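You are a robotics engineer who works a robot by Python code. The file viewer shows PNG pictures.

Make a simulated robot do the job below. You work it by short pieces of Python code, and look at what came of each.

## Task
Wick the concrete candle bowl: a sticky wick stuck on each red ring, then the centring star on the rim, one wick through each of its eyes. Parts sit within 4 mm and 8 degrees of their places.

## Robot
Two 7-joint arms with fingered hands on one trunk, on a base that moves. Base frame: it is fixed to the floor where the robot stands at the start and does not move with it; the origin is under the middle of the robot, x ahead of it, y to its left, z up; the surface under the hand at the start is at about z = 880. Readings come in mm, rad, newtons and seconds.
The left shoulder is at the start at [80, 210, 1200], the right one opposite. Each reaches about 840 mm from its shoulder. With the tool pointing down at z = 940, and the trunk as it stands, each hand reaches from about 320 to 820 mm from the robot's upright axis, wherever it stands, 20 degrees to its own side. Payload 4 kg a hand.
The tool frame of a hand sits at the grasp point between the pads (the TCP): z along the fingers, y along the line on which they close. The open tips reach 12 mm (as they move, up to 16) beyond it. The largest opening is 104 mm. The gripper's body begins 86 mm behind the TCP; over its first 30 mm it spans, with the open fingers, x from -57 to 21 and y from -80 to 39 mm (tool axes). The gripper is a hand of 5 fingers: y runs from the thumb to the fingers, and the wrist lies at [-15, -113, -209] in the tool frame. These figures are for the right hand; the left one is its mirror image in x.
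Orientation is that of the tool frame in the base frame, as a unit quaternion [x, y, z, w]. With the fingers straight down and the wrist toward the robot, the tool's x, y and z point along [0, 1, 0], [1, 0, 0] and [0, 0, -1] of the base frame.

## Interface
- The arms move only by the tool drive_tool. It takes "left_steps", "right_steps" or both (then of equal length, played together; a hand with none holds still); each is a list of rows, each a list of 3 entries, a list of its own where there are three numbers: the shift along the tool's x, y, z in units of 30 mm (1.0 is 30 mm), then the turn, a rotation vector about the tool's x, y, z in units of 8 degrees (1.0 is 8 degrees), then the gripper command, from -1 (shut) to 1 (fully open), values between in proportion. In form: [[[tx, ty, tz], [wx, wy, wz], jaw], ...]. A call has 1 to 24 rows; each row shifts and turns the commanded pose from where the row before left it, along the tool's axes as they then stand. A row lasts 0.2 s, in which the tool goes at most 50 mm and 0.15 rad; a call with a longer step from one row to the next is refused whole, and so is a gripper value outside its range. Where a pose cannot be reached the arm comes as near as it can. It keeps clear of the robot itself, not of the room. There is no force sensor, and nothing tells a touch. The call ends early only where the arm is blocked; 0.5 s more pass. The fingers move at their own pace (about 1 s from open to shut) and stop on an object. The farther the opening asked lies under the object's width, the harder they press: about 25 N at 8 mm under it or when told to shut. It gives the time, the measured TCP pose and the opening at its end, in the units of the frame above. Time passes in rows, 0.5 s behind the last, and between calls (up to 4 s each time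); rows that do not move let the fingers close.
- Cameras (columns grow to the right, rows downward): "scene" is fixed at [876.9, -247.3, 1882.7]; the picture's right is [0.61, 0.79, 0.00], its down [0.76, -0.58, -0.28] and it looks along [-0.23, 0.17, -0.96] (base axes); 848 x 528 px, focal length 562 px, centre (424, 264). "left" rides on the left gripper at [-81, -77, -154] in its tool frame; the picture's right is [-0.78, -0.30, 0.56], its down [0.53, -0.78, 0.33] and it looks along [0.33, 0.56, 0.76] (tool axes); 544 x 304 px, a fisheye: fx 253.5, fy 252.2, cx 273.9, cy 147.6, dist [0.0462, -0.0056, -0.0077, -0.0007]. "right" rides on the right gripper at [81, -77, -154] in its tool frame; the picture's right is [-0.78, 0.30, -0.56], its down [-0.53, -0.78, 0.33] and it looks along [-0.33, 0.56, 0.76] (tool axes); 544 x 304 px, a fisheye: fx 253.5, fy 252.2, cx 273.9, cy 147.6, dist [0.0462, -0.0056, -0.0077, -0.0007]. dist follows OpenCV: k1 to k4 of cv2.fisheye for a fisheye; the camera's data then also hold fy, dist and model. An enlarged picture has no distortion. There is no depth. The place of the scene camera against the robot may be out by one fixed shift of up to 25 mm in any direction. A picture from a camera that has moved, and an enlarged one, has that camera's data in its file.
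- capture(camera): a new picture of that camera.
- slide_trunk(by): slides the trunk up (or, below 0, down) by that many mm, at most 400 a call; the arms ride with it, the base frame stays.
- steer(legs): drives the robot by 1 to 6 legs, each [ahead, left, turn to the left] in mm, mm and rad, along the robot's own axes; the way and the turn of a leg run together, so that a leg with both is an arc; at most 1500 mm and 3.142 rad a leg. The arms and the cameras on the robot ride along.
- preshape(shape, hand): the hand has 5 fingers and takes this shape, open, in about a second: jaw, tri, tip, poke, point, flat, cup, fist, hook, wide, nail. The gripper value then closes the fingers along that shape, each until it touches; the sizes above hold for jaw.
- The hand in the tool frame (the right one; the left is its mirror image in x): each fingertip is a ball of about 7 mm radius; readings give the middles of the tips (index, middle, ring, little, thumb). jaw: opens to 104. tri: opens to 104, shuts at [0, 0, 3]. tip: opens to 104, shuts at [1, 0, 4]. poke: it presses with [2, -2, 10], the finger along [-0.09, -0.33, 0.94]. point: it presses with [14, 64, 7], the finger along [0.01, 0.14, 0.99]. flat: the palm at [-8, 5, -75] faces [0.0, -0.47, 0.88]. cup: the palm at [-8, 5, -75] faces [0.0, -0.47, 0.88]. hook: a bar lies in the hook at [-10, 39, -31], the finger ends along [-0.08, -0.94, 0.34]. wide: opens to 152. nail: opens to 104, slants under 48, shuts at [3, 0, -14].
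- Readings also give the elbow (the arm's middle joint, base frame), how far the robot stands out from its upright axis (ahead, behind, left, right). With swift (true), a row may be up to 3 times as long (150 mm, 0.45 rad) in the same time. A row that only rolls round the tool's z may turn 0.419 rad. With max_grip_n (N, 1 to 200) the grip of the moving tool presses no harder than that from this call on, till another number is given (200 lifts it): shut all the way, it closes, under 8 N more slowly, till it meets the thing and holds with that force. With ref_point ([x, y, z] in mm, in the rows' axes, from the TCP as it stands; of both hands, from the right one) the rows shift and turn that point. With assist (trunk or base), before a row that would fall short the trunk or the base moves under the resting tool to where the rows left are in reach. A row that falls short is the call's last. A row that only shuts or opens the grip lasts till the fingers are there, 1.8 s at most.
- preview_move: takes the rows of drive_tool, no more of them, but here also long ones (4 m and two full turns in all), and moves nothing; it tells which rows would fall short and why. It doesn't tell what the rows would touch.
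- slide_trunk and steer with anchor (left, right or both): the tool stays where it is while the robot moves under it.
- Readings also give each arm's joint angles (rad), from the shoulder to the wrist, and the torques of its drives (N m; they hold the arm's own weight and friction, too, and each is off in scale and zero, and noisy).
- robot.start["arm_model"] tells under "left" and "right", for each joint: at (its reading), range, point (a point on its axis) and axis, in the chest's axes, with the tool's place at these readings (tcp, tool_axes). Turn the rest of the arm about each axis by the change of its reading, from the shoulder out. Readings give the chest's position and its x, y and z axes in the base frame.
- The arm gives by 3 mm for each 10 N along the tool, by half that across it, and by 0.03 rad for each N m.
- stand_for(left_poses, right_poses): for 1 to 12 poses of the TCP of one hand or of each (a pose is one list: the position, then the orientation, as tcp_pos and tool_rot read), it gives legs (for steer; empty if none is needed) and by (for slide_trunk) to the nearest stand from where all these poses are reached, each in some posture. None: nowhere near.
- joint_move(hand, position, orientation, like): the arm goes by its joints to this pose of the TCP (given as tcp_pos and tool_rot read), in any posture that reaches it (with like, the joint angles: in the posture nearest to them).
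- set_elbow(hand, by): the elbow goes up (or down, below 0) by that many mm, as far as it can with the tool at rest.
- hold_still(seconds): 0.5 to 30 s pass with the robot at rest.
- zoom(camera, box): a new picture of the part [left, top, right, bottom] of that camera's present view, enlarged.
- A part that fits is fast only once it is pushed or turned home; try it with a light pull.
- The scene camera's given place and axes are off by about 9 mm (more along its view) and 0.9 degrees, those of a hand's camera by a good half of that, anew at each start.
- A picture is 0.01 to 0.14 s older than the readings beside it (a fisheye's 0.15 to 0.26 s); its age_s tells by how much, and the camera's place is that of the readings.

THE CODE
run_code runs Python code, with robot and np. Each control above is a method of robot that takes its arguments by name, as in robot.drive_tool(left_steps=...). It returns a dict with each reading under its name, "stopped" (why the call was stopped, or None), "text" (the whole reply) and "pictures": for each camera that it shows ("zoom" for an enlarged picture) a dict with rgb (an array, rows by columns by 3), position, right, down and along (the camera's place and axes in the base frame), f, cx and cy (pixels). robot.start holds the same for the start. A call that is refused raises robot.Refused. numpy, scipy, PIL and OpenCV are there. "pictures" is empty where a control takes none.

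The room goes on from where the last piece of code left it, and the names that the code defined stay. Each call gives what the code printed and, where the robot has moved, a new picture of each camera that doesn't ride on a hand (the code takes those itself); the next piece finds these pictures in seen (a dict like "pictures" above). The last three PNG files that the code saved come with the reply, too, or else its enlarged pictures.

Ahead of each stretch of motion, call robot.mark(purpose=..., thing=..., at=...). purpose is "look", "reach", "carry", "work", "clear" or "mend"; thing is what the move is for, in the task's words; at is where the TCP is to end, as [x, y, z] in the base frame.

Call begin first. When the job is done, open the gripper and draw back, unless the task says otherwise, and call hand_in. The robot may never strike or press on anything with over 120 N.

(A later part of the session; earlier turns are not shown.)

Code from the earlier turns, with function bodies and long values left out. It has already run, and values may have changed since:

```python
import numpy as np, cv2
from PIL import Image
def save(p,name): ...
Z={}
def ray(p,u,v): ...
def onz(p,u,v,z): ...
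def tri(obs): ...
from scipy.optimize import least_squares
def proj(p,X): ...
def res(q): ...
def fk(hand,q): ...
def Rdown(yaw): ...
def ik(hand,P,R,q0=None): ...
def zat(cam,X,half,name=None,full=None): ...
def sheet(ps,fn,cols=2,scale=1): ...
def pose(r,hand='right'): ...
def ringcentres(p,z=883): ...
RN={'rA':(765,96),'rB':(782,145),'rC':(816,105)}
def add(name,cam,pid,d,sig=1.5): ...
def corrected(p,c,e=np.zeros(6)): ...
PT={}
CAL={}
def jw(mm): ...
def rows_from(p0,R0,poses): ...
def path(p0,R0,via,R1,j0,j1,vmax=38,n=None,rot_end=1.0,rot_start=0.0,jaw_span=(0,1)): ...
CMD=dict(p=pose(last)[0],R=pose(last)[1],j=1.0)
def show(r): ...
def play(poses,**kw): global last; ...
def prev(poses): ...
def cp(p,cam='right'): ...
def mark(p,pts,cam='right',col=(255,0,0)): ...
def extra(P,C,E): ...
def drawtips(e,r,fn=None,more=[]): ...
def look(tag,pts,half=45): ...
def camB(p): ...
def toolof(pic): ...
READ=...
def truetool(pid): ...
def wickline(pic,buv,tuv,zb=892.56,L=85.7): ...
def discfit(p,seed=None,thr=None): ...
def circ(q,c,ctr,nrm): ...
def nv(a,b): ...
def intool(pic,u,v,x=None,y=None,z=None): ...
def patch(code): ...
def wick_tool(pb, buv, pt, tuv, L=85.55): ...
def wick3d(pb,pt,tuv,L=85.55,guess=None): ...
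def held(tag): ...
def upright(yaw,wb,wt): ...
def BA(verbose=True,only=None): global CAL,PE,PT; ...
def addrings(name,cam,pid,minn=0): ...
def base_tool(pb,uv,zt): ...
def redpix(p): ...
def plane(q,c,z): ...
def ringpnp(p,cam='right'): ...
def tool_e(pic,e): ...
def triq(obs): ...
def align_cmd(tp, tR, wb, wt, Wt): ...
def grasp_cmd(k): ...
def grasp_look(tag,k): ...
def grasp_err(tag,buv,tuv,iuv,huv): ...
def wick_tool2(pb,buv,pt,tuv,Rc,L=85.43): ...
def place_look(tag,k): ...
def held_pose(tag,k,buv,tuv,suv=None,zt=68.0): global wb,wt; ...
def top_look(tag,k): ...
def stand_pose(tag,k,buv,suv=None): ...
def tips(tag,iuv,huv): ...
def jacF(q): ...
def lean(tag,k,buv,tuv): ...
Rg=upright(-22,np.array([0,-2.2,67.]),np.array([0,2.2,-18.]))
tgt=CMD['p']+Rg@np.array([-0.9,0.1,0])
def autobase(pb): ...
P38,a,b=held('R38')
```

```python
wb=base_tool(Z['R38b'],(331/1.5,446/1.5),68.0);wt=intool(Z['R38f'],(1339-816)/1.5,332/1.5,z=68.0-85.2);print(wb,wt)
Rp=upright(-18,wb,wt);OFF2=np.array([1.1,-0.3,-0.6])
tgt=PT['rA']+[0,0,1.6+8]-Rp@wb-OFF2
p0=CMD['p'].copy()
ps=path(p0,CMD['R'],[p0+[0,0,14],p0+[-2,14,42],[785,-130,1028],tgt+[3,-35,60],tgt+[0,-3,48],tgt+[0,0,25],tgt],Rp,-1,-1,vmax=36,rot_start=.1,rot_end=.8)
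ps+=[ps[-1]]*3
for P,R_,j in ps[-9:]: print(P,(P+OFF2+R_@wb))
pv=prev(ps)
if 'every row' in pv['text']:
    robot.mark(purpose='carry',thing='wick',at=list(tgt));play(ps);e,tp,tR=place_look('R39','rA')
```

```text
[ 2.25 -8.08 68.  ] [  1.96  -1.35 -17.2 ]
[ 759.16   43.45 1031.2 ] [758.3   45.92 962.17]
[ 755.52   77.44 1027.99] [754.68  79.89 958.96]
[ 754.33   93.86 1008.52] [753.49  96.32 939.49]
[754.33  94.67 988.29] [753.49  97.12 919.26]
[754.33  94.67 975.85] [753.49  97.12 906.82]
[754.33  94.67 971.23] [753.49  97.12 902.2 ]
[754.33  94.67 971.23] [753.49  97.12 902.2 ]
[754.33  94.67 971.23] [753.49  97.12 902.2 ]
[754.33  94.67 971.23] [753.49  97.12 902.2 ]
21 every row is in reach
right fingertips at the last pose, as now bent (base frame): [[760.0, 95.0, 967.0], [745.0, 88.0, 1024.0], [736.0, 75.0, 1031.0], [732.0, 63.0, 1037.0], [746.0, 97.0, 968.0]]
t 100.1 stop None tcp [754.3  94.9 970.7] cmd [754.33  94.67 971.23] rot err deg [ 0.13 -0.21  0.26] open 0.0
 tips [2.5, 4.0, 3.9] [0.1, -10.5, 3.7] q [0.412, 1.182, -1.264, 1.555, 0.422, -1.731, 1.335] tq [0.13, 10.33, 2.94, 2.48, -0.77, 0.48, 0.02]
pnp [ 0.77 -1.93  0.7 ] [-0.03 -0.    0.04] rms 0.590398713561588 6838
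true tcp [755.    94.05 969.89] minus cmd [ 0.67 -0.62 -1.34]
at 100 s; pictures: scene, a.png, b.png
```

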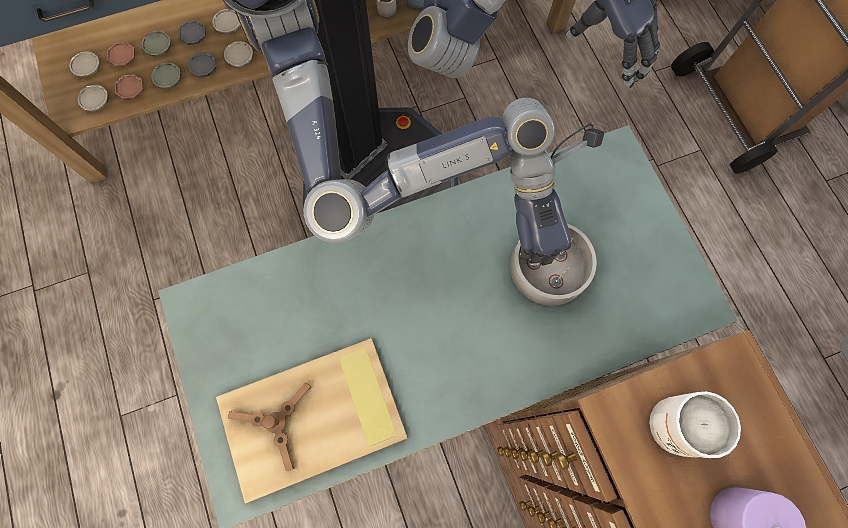

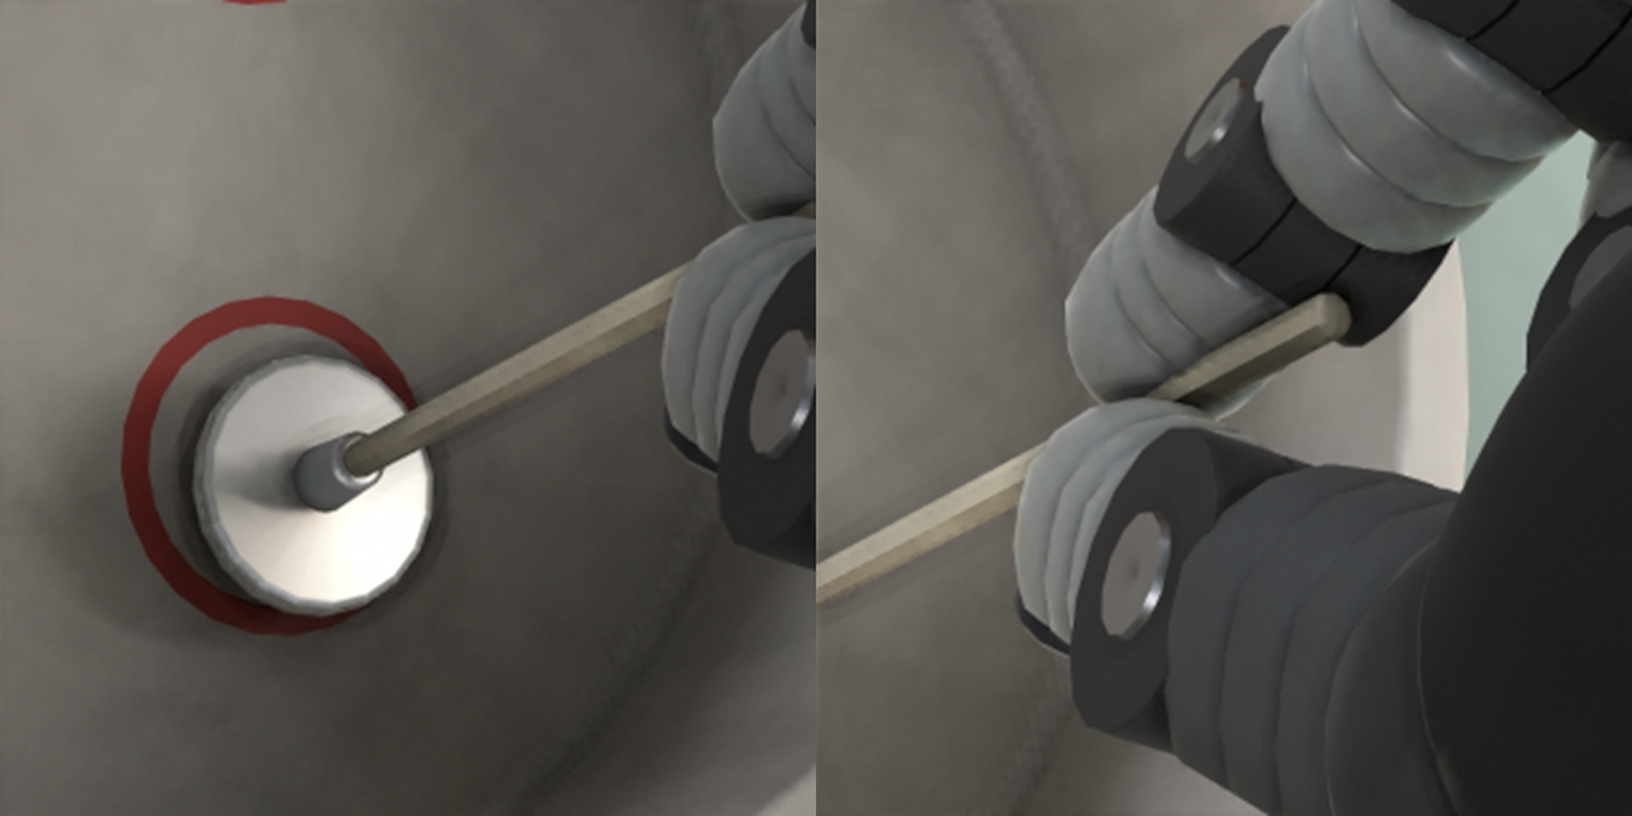

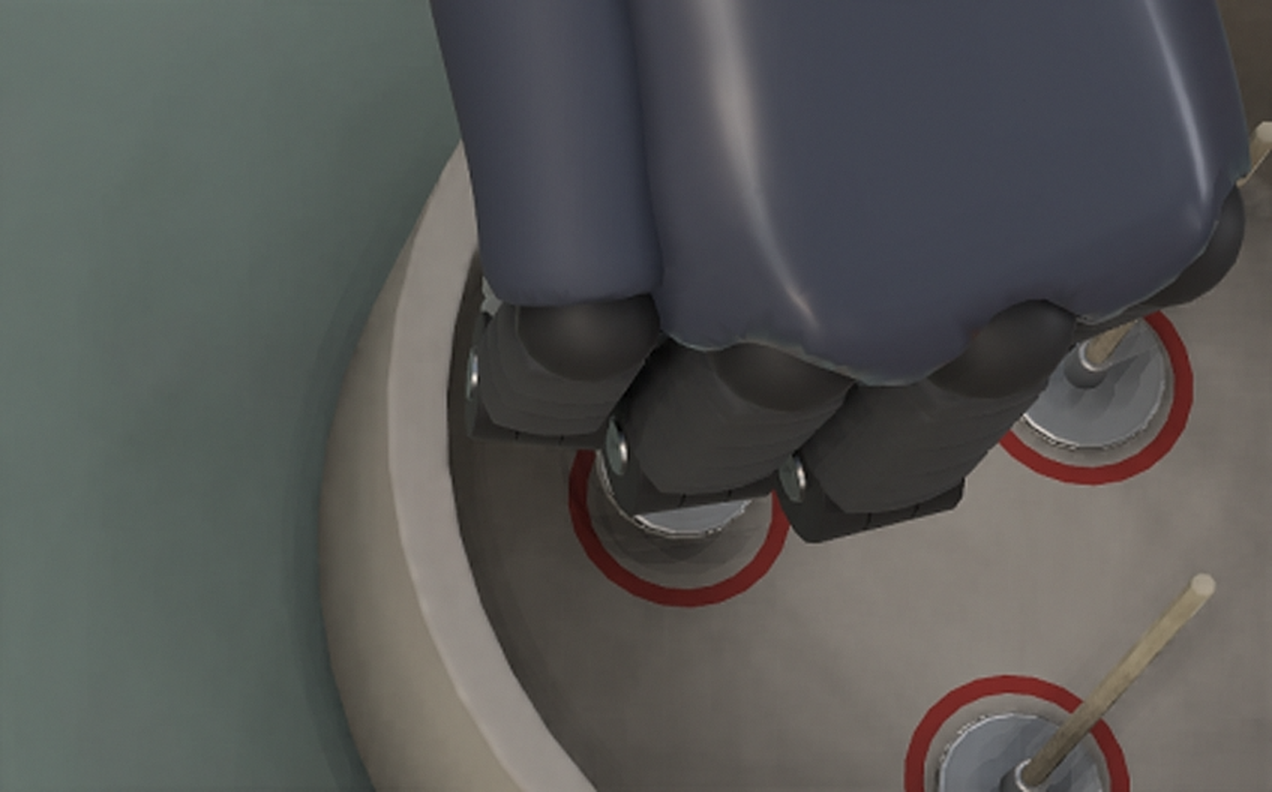

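```python
held_pose('R39','rA',(320,482),(1330,316),(678,458),zt=67.5)
pc,Rp=align_cmd(tp,tR,wb,wt,PT['rA']+[0,0,1.5]);print(pc,CMD['p'])
robot.mark(purpose='carry',thing='wick',at=list(pc))
play([(pc+[0,0,dz],Rp,-1) for dz in (5.5,3,1,-0.8,-0.8,-0.8,-0.8)])
e,tp,tR=place_look('R40','rA')
```

```text
triangulated [-3.17  0.22  8.31] [0.0, 0.0] tool [  1.77 -10.87  68.34]
wb [  2.1  -11.08  67.5 ] wt [  3.18  -1.09 -17.8 ] at pinch [ 2.91 -3.59  3.5 ] W [-3.34  0.62  9.12] tilt [2.31 0.07]
[754.93  93.96 963.74] [754.33  94.67 971.23]
t 101.5 stop None tcp [755.6  95.7 963.7] cmd [754.93  93.96 962.94] rot err deg [-0.16 -0.18  0.5 ] open 0.0
 tips [2.5, 4.0, 3.9] [0.1, -10.5, 3.7] q [0.426, 1.155, -1.299, 1.578, 0.367, -1.707, 1.363] tq [0.33, 10.21, 2.83, 2.67, -0.86, 0.33, 0.1]
pnp [-0.4  -1.45  0.99] [-0.02  0.02  0.02] rms 0.600405368464355 8402
true tcp [755.5   93.31 962.22] minus cmd [ 0.57 -0.65 -0.73]
at 102 s; pictures: scene, a.png, b.png
```

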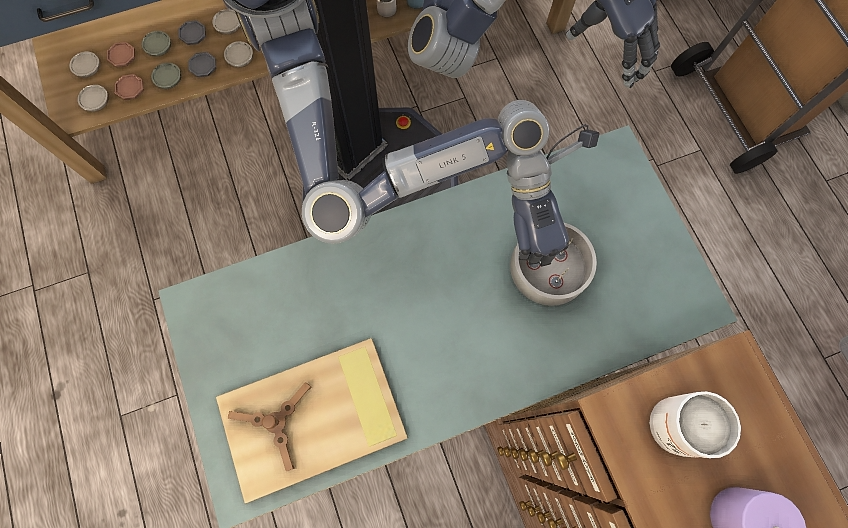

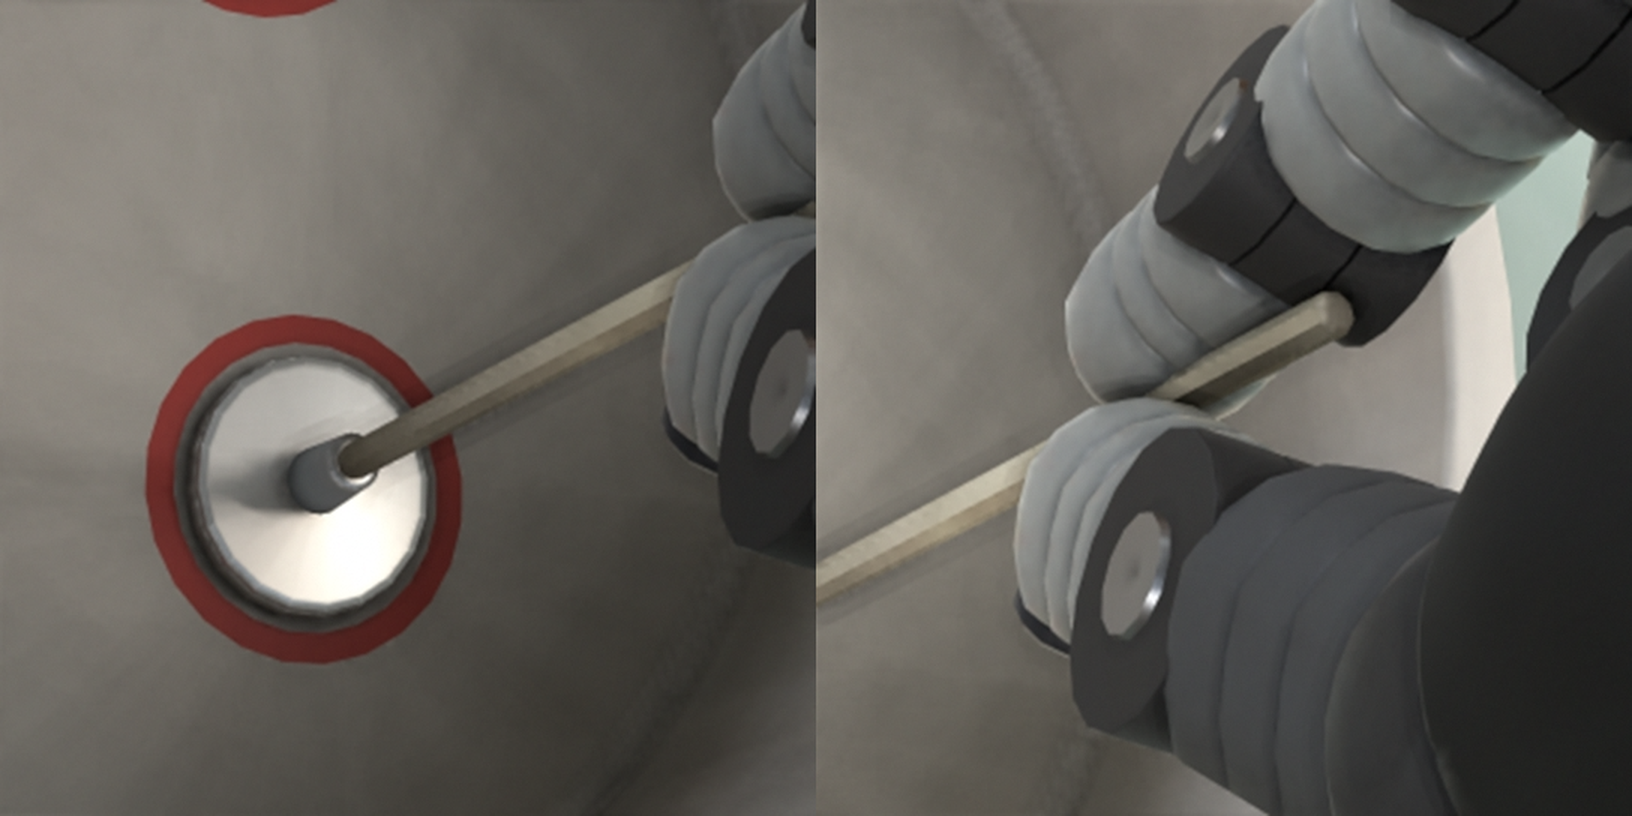

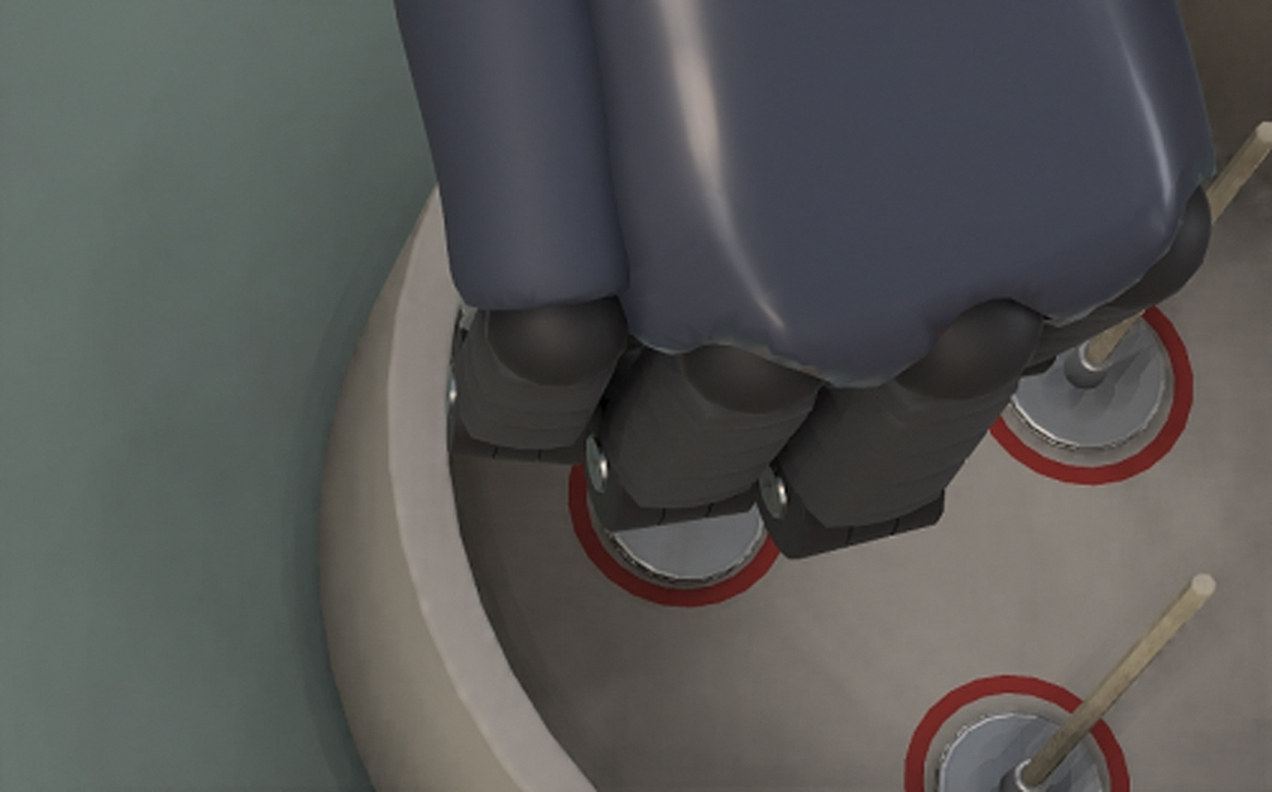

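```python
W,T=lean('R40','rA',(315,483),(1332,315))
p0=CMD['p'].copy();Rp=CMD['R']
robot.mark(purpose='clear',thing='wick',at=list(p0+[0,-8,55]))
play([(p0+[0,0,-0.7],Rp,-1),(p0+[0,0,-0.7],Rp,jw(22)),(p0+[0,0,14],Rp,jw(22)),(p0+[0,0,38],Rp,jw(22)),(p0+[0,-8,55],Rp,jw(22))])
robot.mark(purpose='reach',thing='centring star',at=list(CMD['p']))
last=robot.preshape(shape='tri',hand='right');CMD['j']=1.0;print(last['right_fingertips'],last['right_opening'])
P41=robot.capture(camera='right')['pictures']['right'];READ['R41']=(P41,pose(last))
a=zat('right',[776,117,925],62,'R41bowl',P41);s=zat('scene',[775,117,910],45,'s41');l=zat('left',[776,117,925],48,'L41')
sheet([a,l],'a.png',2,1.5);save(s,'b.png')
s=zat('scene',PT['k']-[0,0,30],52,'s41star');sheet([s],'c.png',1,1.5)
```

```text
base [-0.23  0.22  1.5 ] top [ 0.12 -0.32 86.93] lean mm [ 0.35 -0.54]
t 103.8 stop None tcp [ 756.2   85.2 1018.1] cmd [ 754.93   85.96 1017.94] rot err deg [ 0.   -0.2   0.51] open 22.1
 tips [-0.6, 18.2, 3.7] [-0.4, -18.3, 2.7] q [0.424, 1.262, -1.204, 1.606, 0.459, -1.801, 1.304] tq [0.17, 10.55, 3.2, 2.03, -0.86, 0.43, 0.04]
[[8.5, 55.3, 4.3], [-8.8, 53.9, 4.4], [-24.3, -6.7, -55.1], [-36.1, -7.9, -61.6], [-0.2, -58.6, 2.7]] 95.2
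at 105 s; pictures: scene, a.png, b.png, c.png
```

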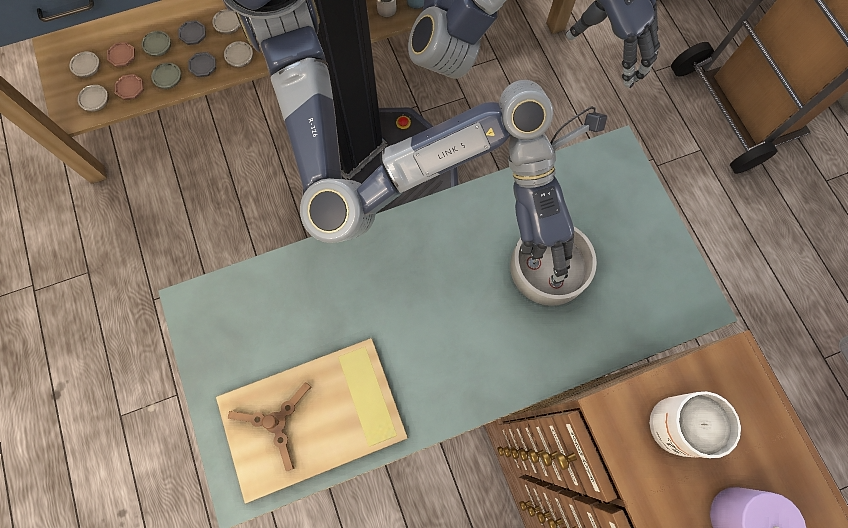

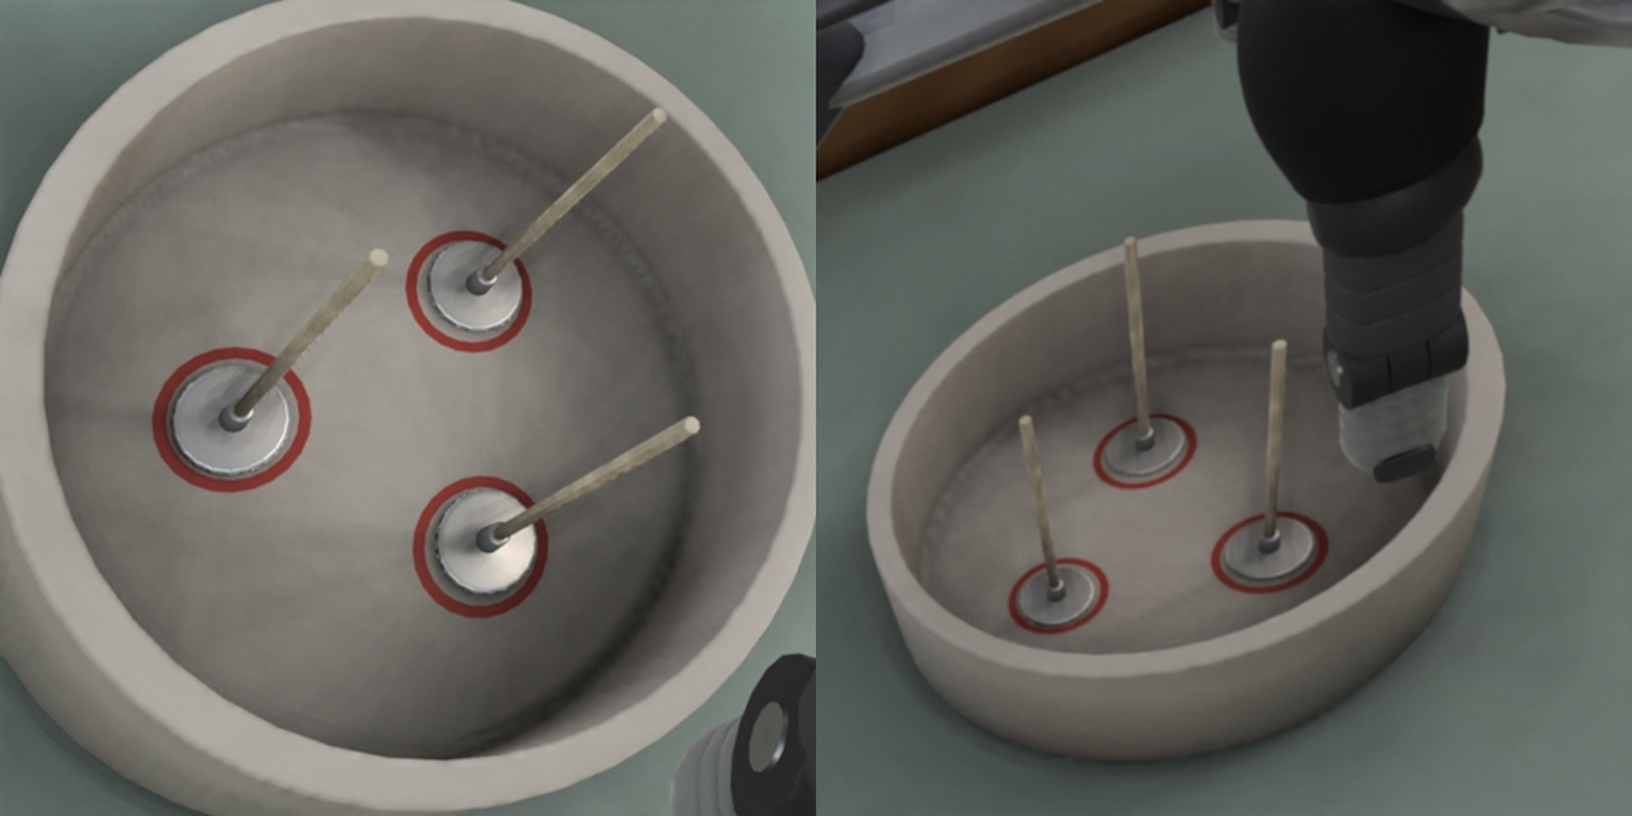

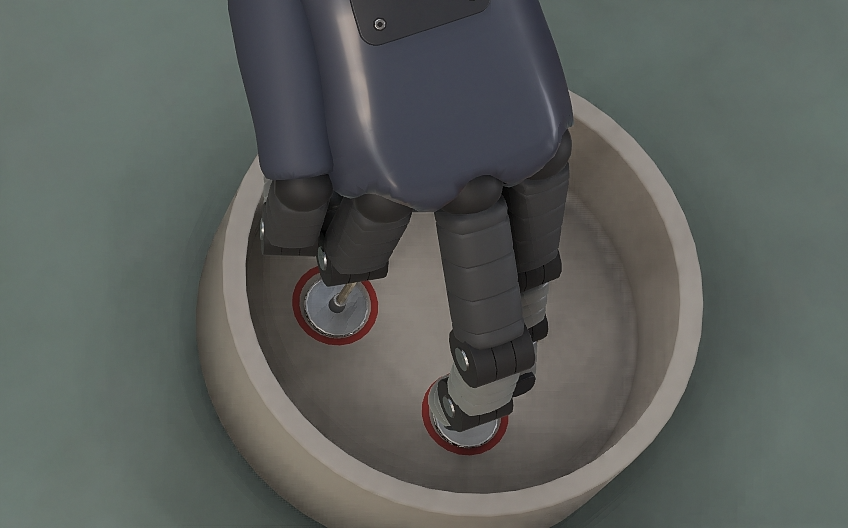

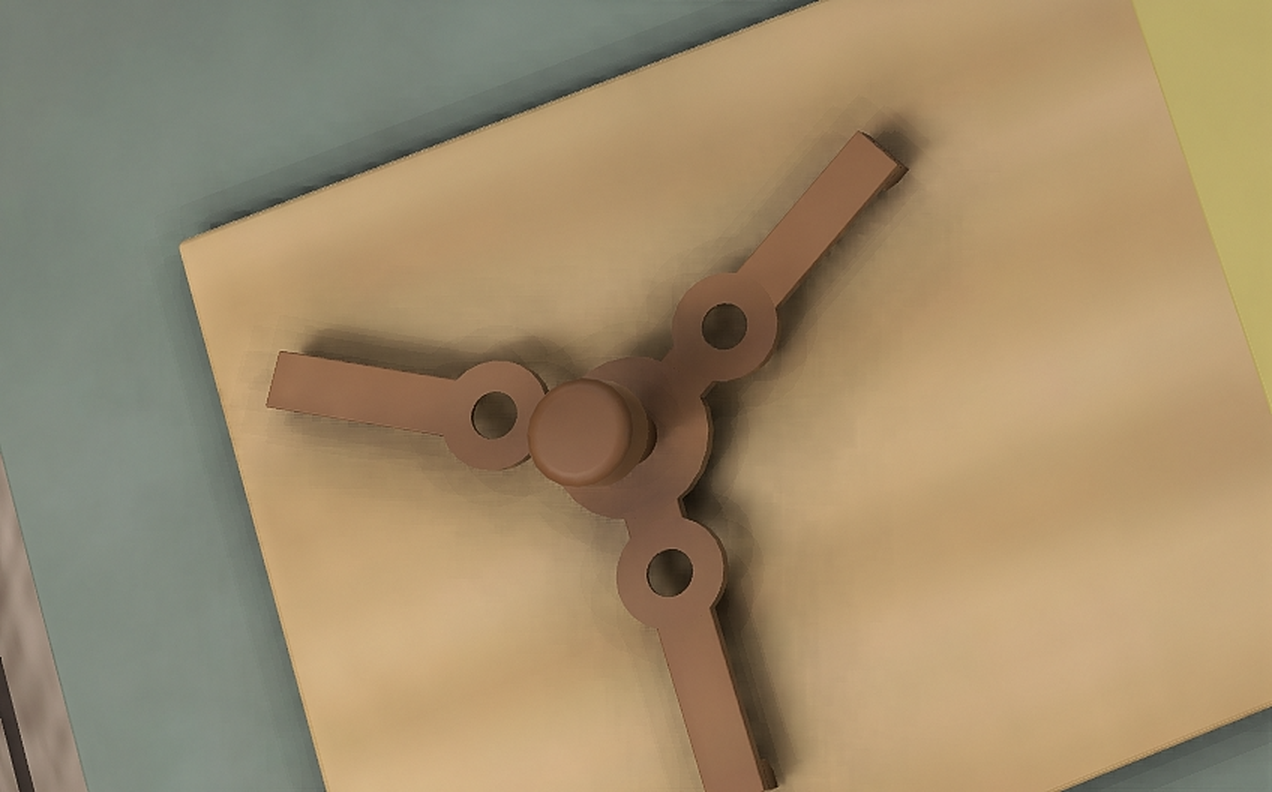

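```python
addrings('R41bowl','right','R41')
add('R41bowl','right','R41',{k:(u/1.5,v/1.5) for k,(u,v) in dict(wB=(379,259),wC=(659,116),wA=(692,425)).items()},1.2)
add('L41','left','L1',{k:((u-816)/1.5,v/1.5) for k,(u,v) in dict(wB=(1026,419),wC=(1130,240),wA=(1279,343)).items()},1.5)
add('s34','scene','s',dict(wB=(562,162),wC=(537,337)),1.2)
print(Z['L41']['position'],Z['L1bowl']['position'])
BA(only='rwek')
for k in 'ABC': print(k,PT['w'+k]-PT['r'+k])
def cq(n,cam,pid): return corrected(Z[n],CAL[cam],PE[pid])
ob=[(cq('bowl','scene','s'),[(400,53),(207,225),(599,255),(420,426)]),(cq('s34','scene','s'),[(445,58.5),(223,258),(703,305),(475,514)]),
    (cq('R1bowl','right','R1'),[(250,122.5),(51,257),(499,305),(310,436)]),(cq('L1bowl','left','L1'),[(310,134),(41.5,335),(475,240),(190,443)]),
    (cq('R10bowl','right','R10'),[(90.5,235),(325,514.5)])]
def res(q): return np.concatenate([[np.linalg.norm(onz(p,*uv,q[2])[:2]-q[:2])-q[3] for uv in L] for p,L in ob])
s_=least_squares(res,[776,117,938,73]);RIM=s_.x;print('rim',RIM,s_.fun,'ring centre',np.mean([PT[k] for k in RN],0))
qs=cq('s41star','scene','s');ce=np.mean([PT[k] for k in ('e1','e2','e3')],0);print('star centre',ce)
print('eye dia',np.linalg.norm(onz(qs,701.5/1.5,327/1.5,ce[2])-onz(qs,747/1.5,327/1.5,ce[2])),'knob dia',np.linalg.norm(onz(qs,580/1.5,379/1.5,947)-onz(qs,585/1.5,487/1.5,947)))
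for uv in [(274,379),(880,148)]: print('arm tip r',np.linalg.norm(onz(qs,uv[0]/1.5,uv[1]/1.5,ce[2])[:2]-ce[:2]))
im=Z['Rstar']['rgb'].copy();q=cq('Rstar','right','R0');th=np.linspace(0,6.3,40)
for z,r_,col in [(PT['k'][2],9,(255,0,0)),(PT['k'][2]-3,12,(0,255,0)),(PT['k'][2]-16,12,(0,0,255)),(ce[2],18,(255,255,0))]:
    for uv in proj(q,np.c_[ce[0]+r_*np.cos(th),ce[1]+r_*np.sin(th),np.full(40,z)]): cv2.circle(im,(int(uv[0]),int(uv[1])),1,col,-1)
sheet([im],'a.png',1,2)
```

```text
R41bowl rC [803.65 107.69 892.6 ] 12.31 1355
R41bowl rB [769.82 147.04 892.6 ] 12.29 2212
R41bowl rA [752.71  98.07 892.6 ] 12.29 1678
[ 527.5  214.1 1293.1] [ 527.5  213.7 1293.2]
cost 25.094422432447008 343 144
e1 [ 706.08 -400.64  906.13] [1.19 1.26 1.99]
e2 [ 691.96 -450.72  906.13] [1.23 1.36 1.99]
e3 [ 742.35 -437.58  906.13] [1.29 1.39 1.99]
k [ 713.22 -429.17  950.49] [1.22 1.3  1.96]
rA [753.59  97.17 892.31] [1.02 0.93 1.81]
rB [770.64 146.2  892.29] [1.09 0.9  1.82]
rC [804.57 106.8  892.31] [1.12 0.95 1.8 ]
wA [754.27  96.9  979.48] [1.26 1.28 2.44]
wB [769.83 146.34 979.17] [1.15 0.91 1.8 ]
wC [805.51 106.13 978.85] [1.15 0.97 1.67]
scene [-8.27  1.88 10.22] [ 0.56  0.34 -0.94] sd [3.02 3.88 2.04] [0.23 0.2  0.19]
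left [-0.32  1.49 -0.44] [-0.08 -0.09 -0.09] sd [1.93 1.97 1.84] [0.21 0.19 0.22]
right [ 3.   -0.99 -3.16] [-0.43 -0.5   0.22] sd [0.53 0.53 1.62] [0.12 0.12 0.1 ]
R2 [ 1.78 -1.1  -1.49] [0.01 0.01 0.01]
R3 [-0.39 -0.11  3.25] [-0.01  0.06 -0.01]
R5 [0.85 0.93 0.28] [ 0.03 -0.    0.02]
R10 [0.29 0.79 0.47] [ 0.04 -0.05  0.04]
R41 [ 0.29 -0.37  0.54] [-0.07 -0.04  0.09]
A [ 0.68 -0.26 87.16]
B [-0.81  0.14 86.88]
C [ 0.94 -0.67 86.54]
rim [776.07 116.83 935.96  71.56] [-0.14  0.1  -0.06 -0.05 -0.13  0.3   0.11 -0.27 -0.08 -0.11  0.13 -0.29 -0.1   0.33  0.29 -0.11  0.18 -0.11] ring centre [776.27 116.72 892.3 ]
star centre [ 713.47 -429.65  906.13]
eye dia 9.919409440447714 knob dia 21.786223915212656
arm tip r 79.15659509948817
arm tip r 79.55268294983335
at 105 s; pictures: a.png
```

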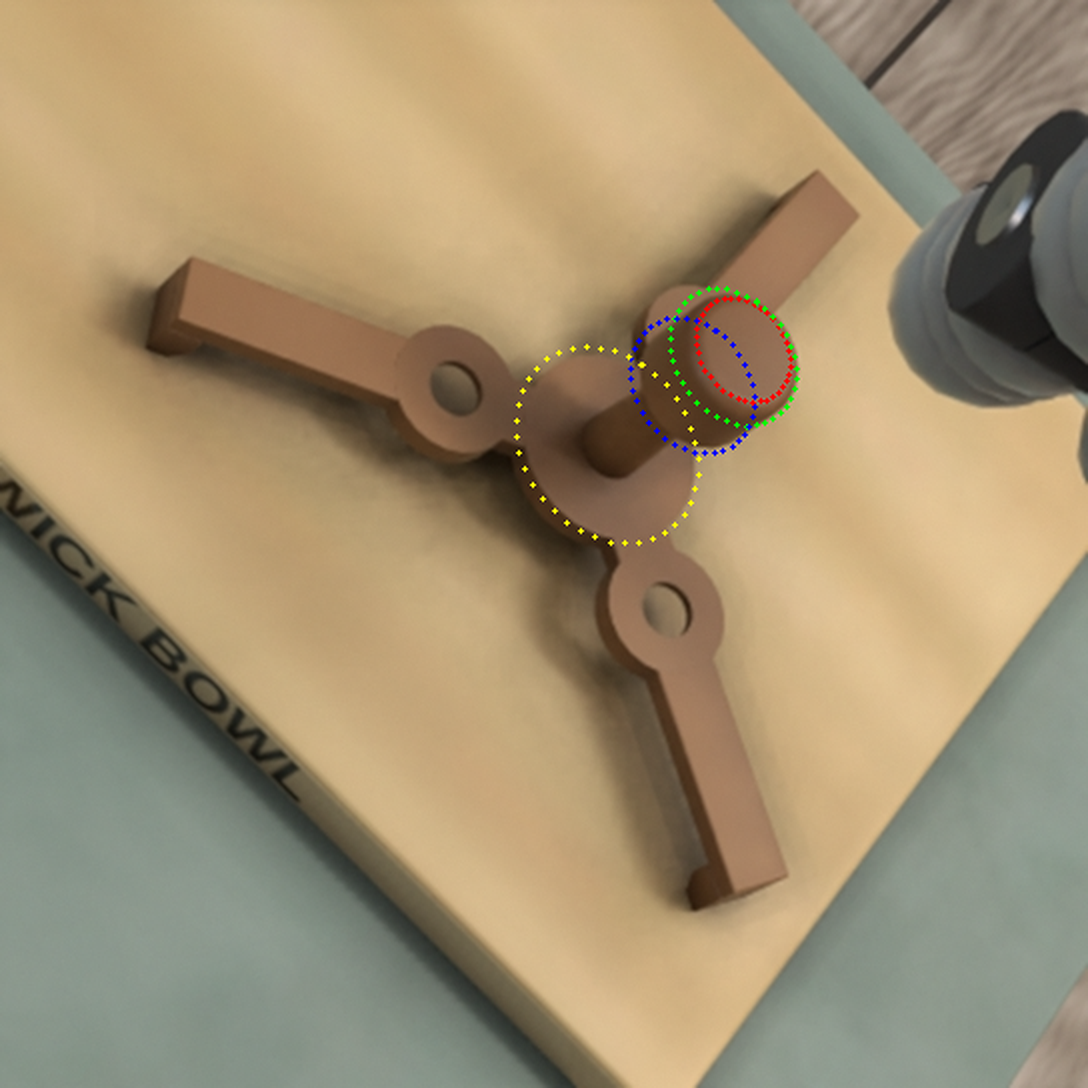

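```python
def bearing(v): return np.degrees(np.arctan2(v[1],v[0]))
rc=np.mean([PT[k] for k in RN],0)
bs=[bearing(PT[k]-ce) for k in ('e3','e1','e2')];bw=[bearing(PT[k]-rc) for k in ('rC','rB','rA')];print(bs,bw)
DY=np.mean(np.array(bw)-np.array(bs));YB=bw[0]+38;YS=YB-DY;print(DY,YB,YS)
Rs=Rdown(YS);g=np.r_[ce[:2],PT['k'][2]-8]-Rs@np.array([0.6,1.3,3.5])-np.array([1.5,-0.6,-0.6]);print(g)
ps=path(CMD['p'],CMD['R'],[[745,-30,1020],[722,-300,1012],g+[0,16,52],g+[0,0,32],g+[0,0,16],g],Rs,1.0,jw(36),vmax=44,rot_end=.85,jaw_span=(0.05,.8))
pv=prev(ps)
if 'every row' in pv['text']:
    robot.mark(purpose='reach',thing='centring star',at=list(g));play(ps+[ps[-1]]*3,max_grip_n=20)
    P42=robot.capture(camera='right')['pictures']['right'];READ['R42']=(P42,pose(last))
    a=zat('right',ce+[0,0,12],60,'R42s',P42);sheet([drawtips(a,last,more=[PT[k] for k in ('e1','e2','e3','k')])],'a.png',1,2)
    Image.fromarray(P42['rgb']).resize((1088,608),Image.LANCZOS).save('b.png');print(last['right_fingertips'])
```

```text
[np.float64(-15.357475626303946), np.float64(104.288226366883), np.float64(-135.58408098769374)] [np.float64(-19.31547709135038), np.float64(100.80350627517112), np.float64(-139.2232760743945)]
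-3.69397221448636 18.68452290864962 22.378495123135977
[ 710.99 -430.1   946.59]
17 every row is in reach
right fingertips at the last pose, as now bent (base frame): [[759.0, -401.0, 943.0], [771.0, -416.0, 943.0], [716.0, -456.0, 1002.0], [719.0, -467.0, 1009.0], [658.0, -453.0, 944.0]]
t 108.9 stop None tcp [ 713.2 -430.2  946.1] cmd [ 710.99 -430.1   946.59] rot err deg [-0.19 -0.29  0.05] open 34.9
 tips [8.6, 23.9, 3.0] [0.4, -25.8, 2.3] q [1.372, 1.25, -0.935, 0.782, 1.424, -1.372, -0.991] tq [0.61, 12.5, 2.52, 3.94, 0.42, 0.57, 0.08]
[[8.6, 23.9, 3.0], [-9.3, 24.7, 4.2], [-24.9, -6.5, -55.9], [-37.3, -8.5, -62.0], [0.4, -25.8, 2.3]]
at 109 s; pictures: scene, a.png, b.png
```

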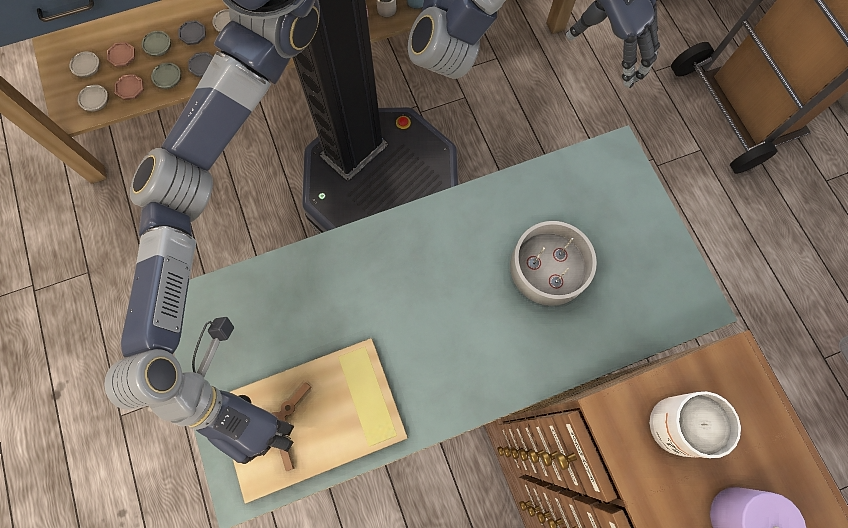

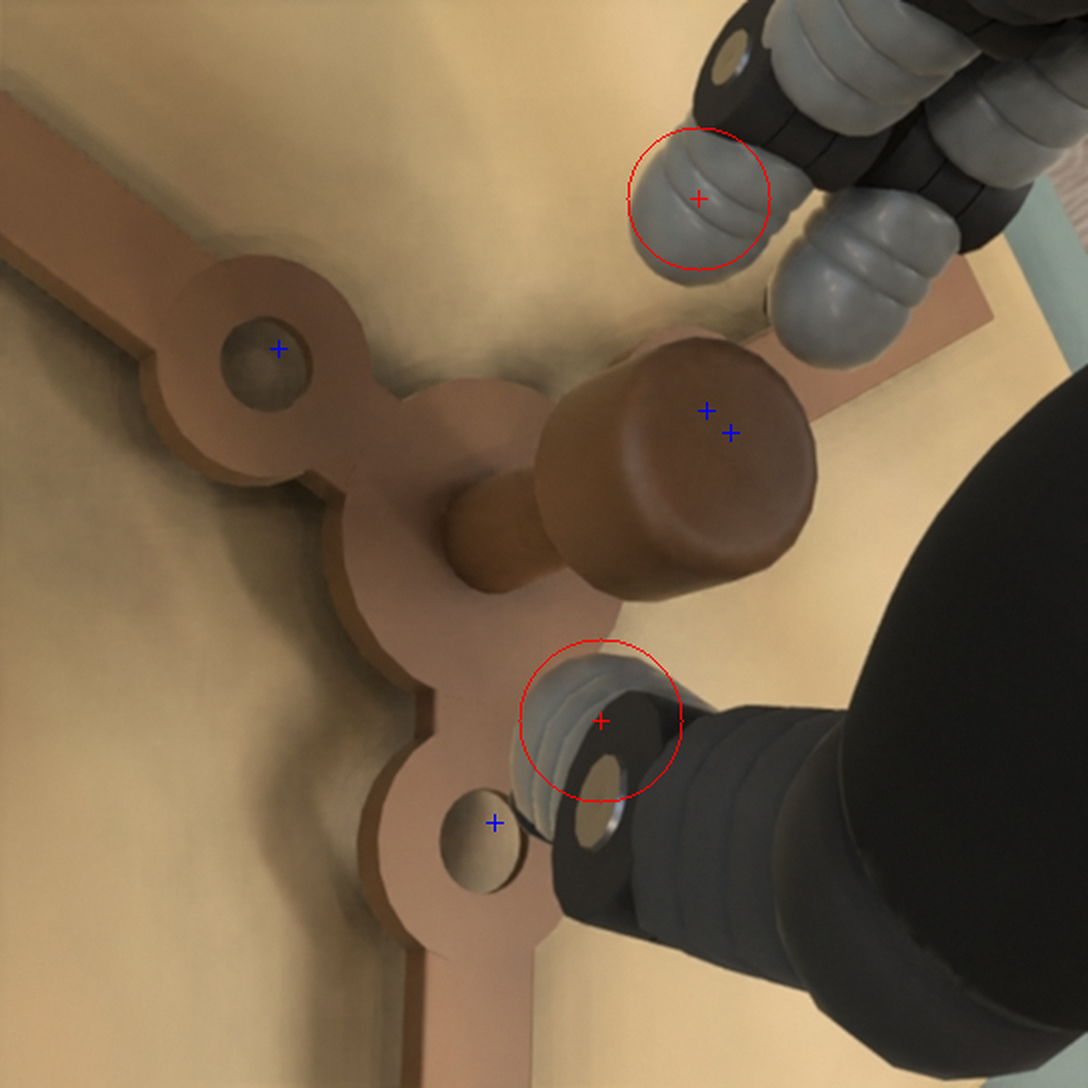

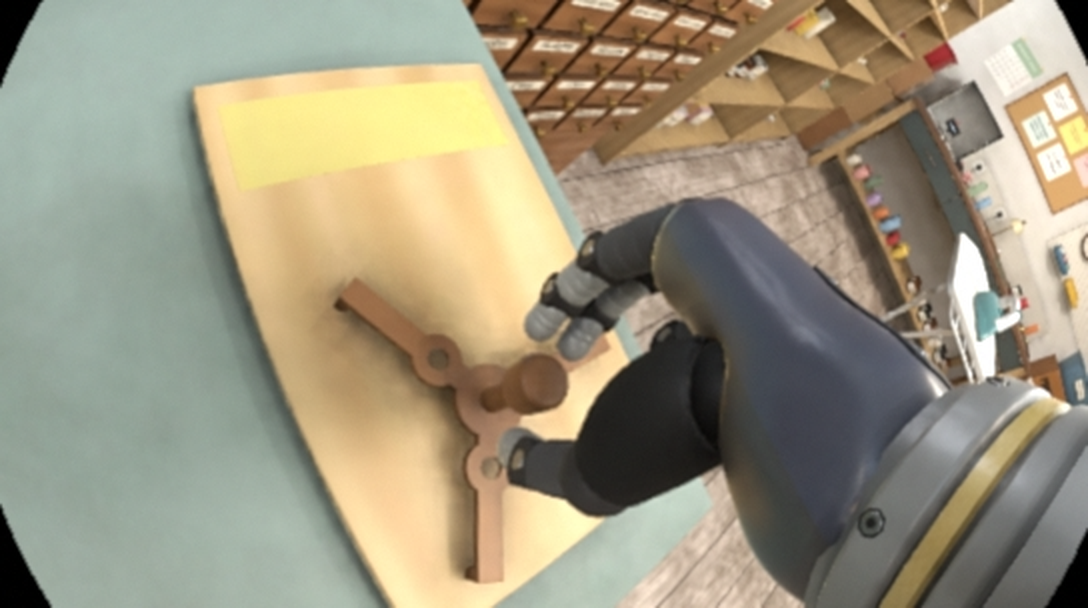

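```python
add('R42s','right','R42',dict(e1=(133,182),e2=(242,420.5),k=(362.5,224)),1.0)
BA(only='ek')
tp,tR=truetool('R42');ce=np.mean([PT[k] for k in ('e1','e2','e3')],0)
print('true-cmd',tp-CMD['p'],'knob top in tool',tR.T@(PT['k']-tp),'centre',tR.T@(ce-tp))
for k in ('e1','e2','e3'): print(k,tR.T@(PT[k]-tp))
print(intool(Z['R42s'],697/2,218/2,z=3.8),intool(Z['R42s'],836/2,303/2,z=4.2),intool(Z['R42s'],601/2,741/2,z=3))
```

```text
cost 28.073065573802253 361 150
e1 [ 705.36 -400.54  905.97] [0.99 0.81 1.65]
e2 [ 691.33 -450.69  905.97] [1.   0.92 1.66]
e3 [ 741.73 -437.63  905.97] [1.1  0.98 1.66]
k [ 712.73 -429.17  950.7 ] [1.05 0.85 1.56]
scene [-8.79  2.35 10.74] [ 0.59  0.36 -0.85] sd [2.95 3.78 1.93] [0.23 0.19 0.17]
left [-0.18  1.42 -0.38] [-0.08 -0.08 -0.06] sd [1.91 1.96 1.83] [0.21 0.19 0.22]
right [ 3.06 -1.12 -2.76] [-0.48 -0.5   0.27] sd [0.49 0.51 1.47] [0.1  0.11 0.09]
R3 [-0.77 -0.1   3.26] [-0.01  0.06 -0.01]
R5 [0.48 0.94 0.29] [ 0.04 -0.    0.02]
R10 [0.29 0.74 0.48] [ 0.04 -0.05  0.04]
R41 [ 0.29 -0.37  0.53] [-0.08 -0.04  0.09]
R42 [ 0.92  0.73 -0.09] [-0.05 -0.09 -0.03]
true-cmd [ 2.02 -0.96 -0.45] knob top in tool [ 1.83  0.47 -4.56] centre [ 1.55  0.22 40.17]
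e1 [31.26  4.47 40.08]
e2 [ -9.71 -27.68  40.12]
e3 [-16.92  23.88  40.32]
[ 8.42 24.24  3.8 ] [-9.22 24.97  4.2 ] [  0.13 -25.27   3.  ]
at 109 s; pictures: none, as the robot has not moved
```

```python
tgt=CMD['p']+Rs@np.array([0.9,-0.6,0])
robot.mark(purpose='reach',thing='centring star',at=list(tgt))
play([(tgt,Rs,jw(28)),(tgt,Rs,-1),(tgt,Rs,-1),(tgt,Rs,-1),(tgt,Rs,-1)],max_grip_n=20);print(last['right_fingertips'])
def star_look(tag):
    F=robot.capture(camera='right')['pictures']['right'];p,R=toolof(F)
    a=zat('right',p+R@np.array([1,0,28.]),60,tag+'s',F);b=zat('right',p+R@np.array([20,-15,40.]),118,tag+'w',F)
    sheet([a],'a.png',1,2);sheet([b],'b.png',1,2);print(a['cx'],a['cy'],a['f'],b['cx'],b['cy'],b['f']);return F
P43=star_look('R43');print(Z['R42s']['cx'],Z['R42s']['cy'],Z['R42s']['f'])
```

```text
t 111.0 stop None tcp [ 712.8 -429.9  947.4] cmd [ 710.09 -429.49  946.59] rot err deg [-0.03 -0.25  0.05] open 13.5
 tips [9.0, 12.2, 3.9] [0.1, -15.1, 2.8] q [1.375, 1.248, -0.935, 0.787, 1.424, -1.374, -0.988] tq [0.73, 12.11, 2.32, 3.31, 0.4, 0.65, 0.01]
[[9.0, 12.2, 3.9], [-9.9, 12.8, 3.6], [-25.5, -6.7, -61.9], [-35.2, -7.1, -67.1], [0.1, -15.1, 2.8]]
368.7 36.8 1048.6 407.6 144.9 452.3
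364.1 45.3 1052.7
at 111 s; pictures: scene, a.png, b.png
```

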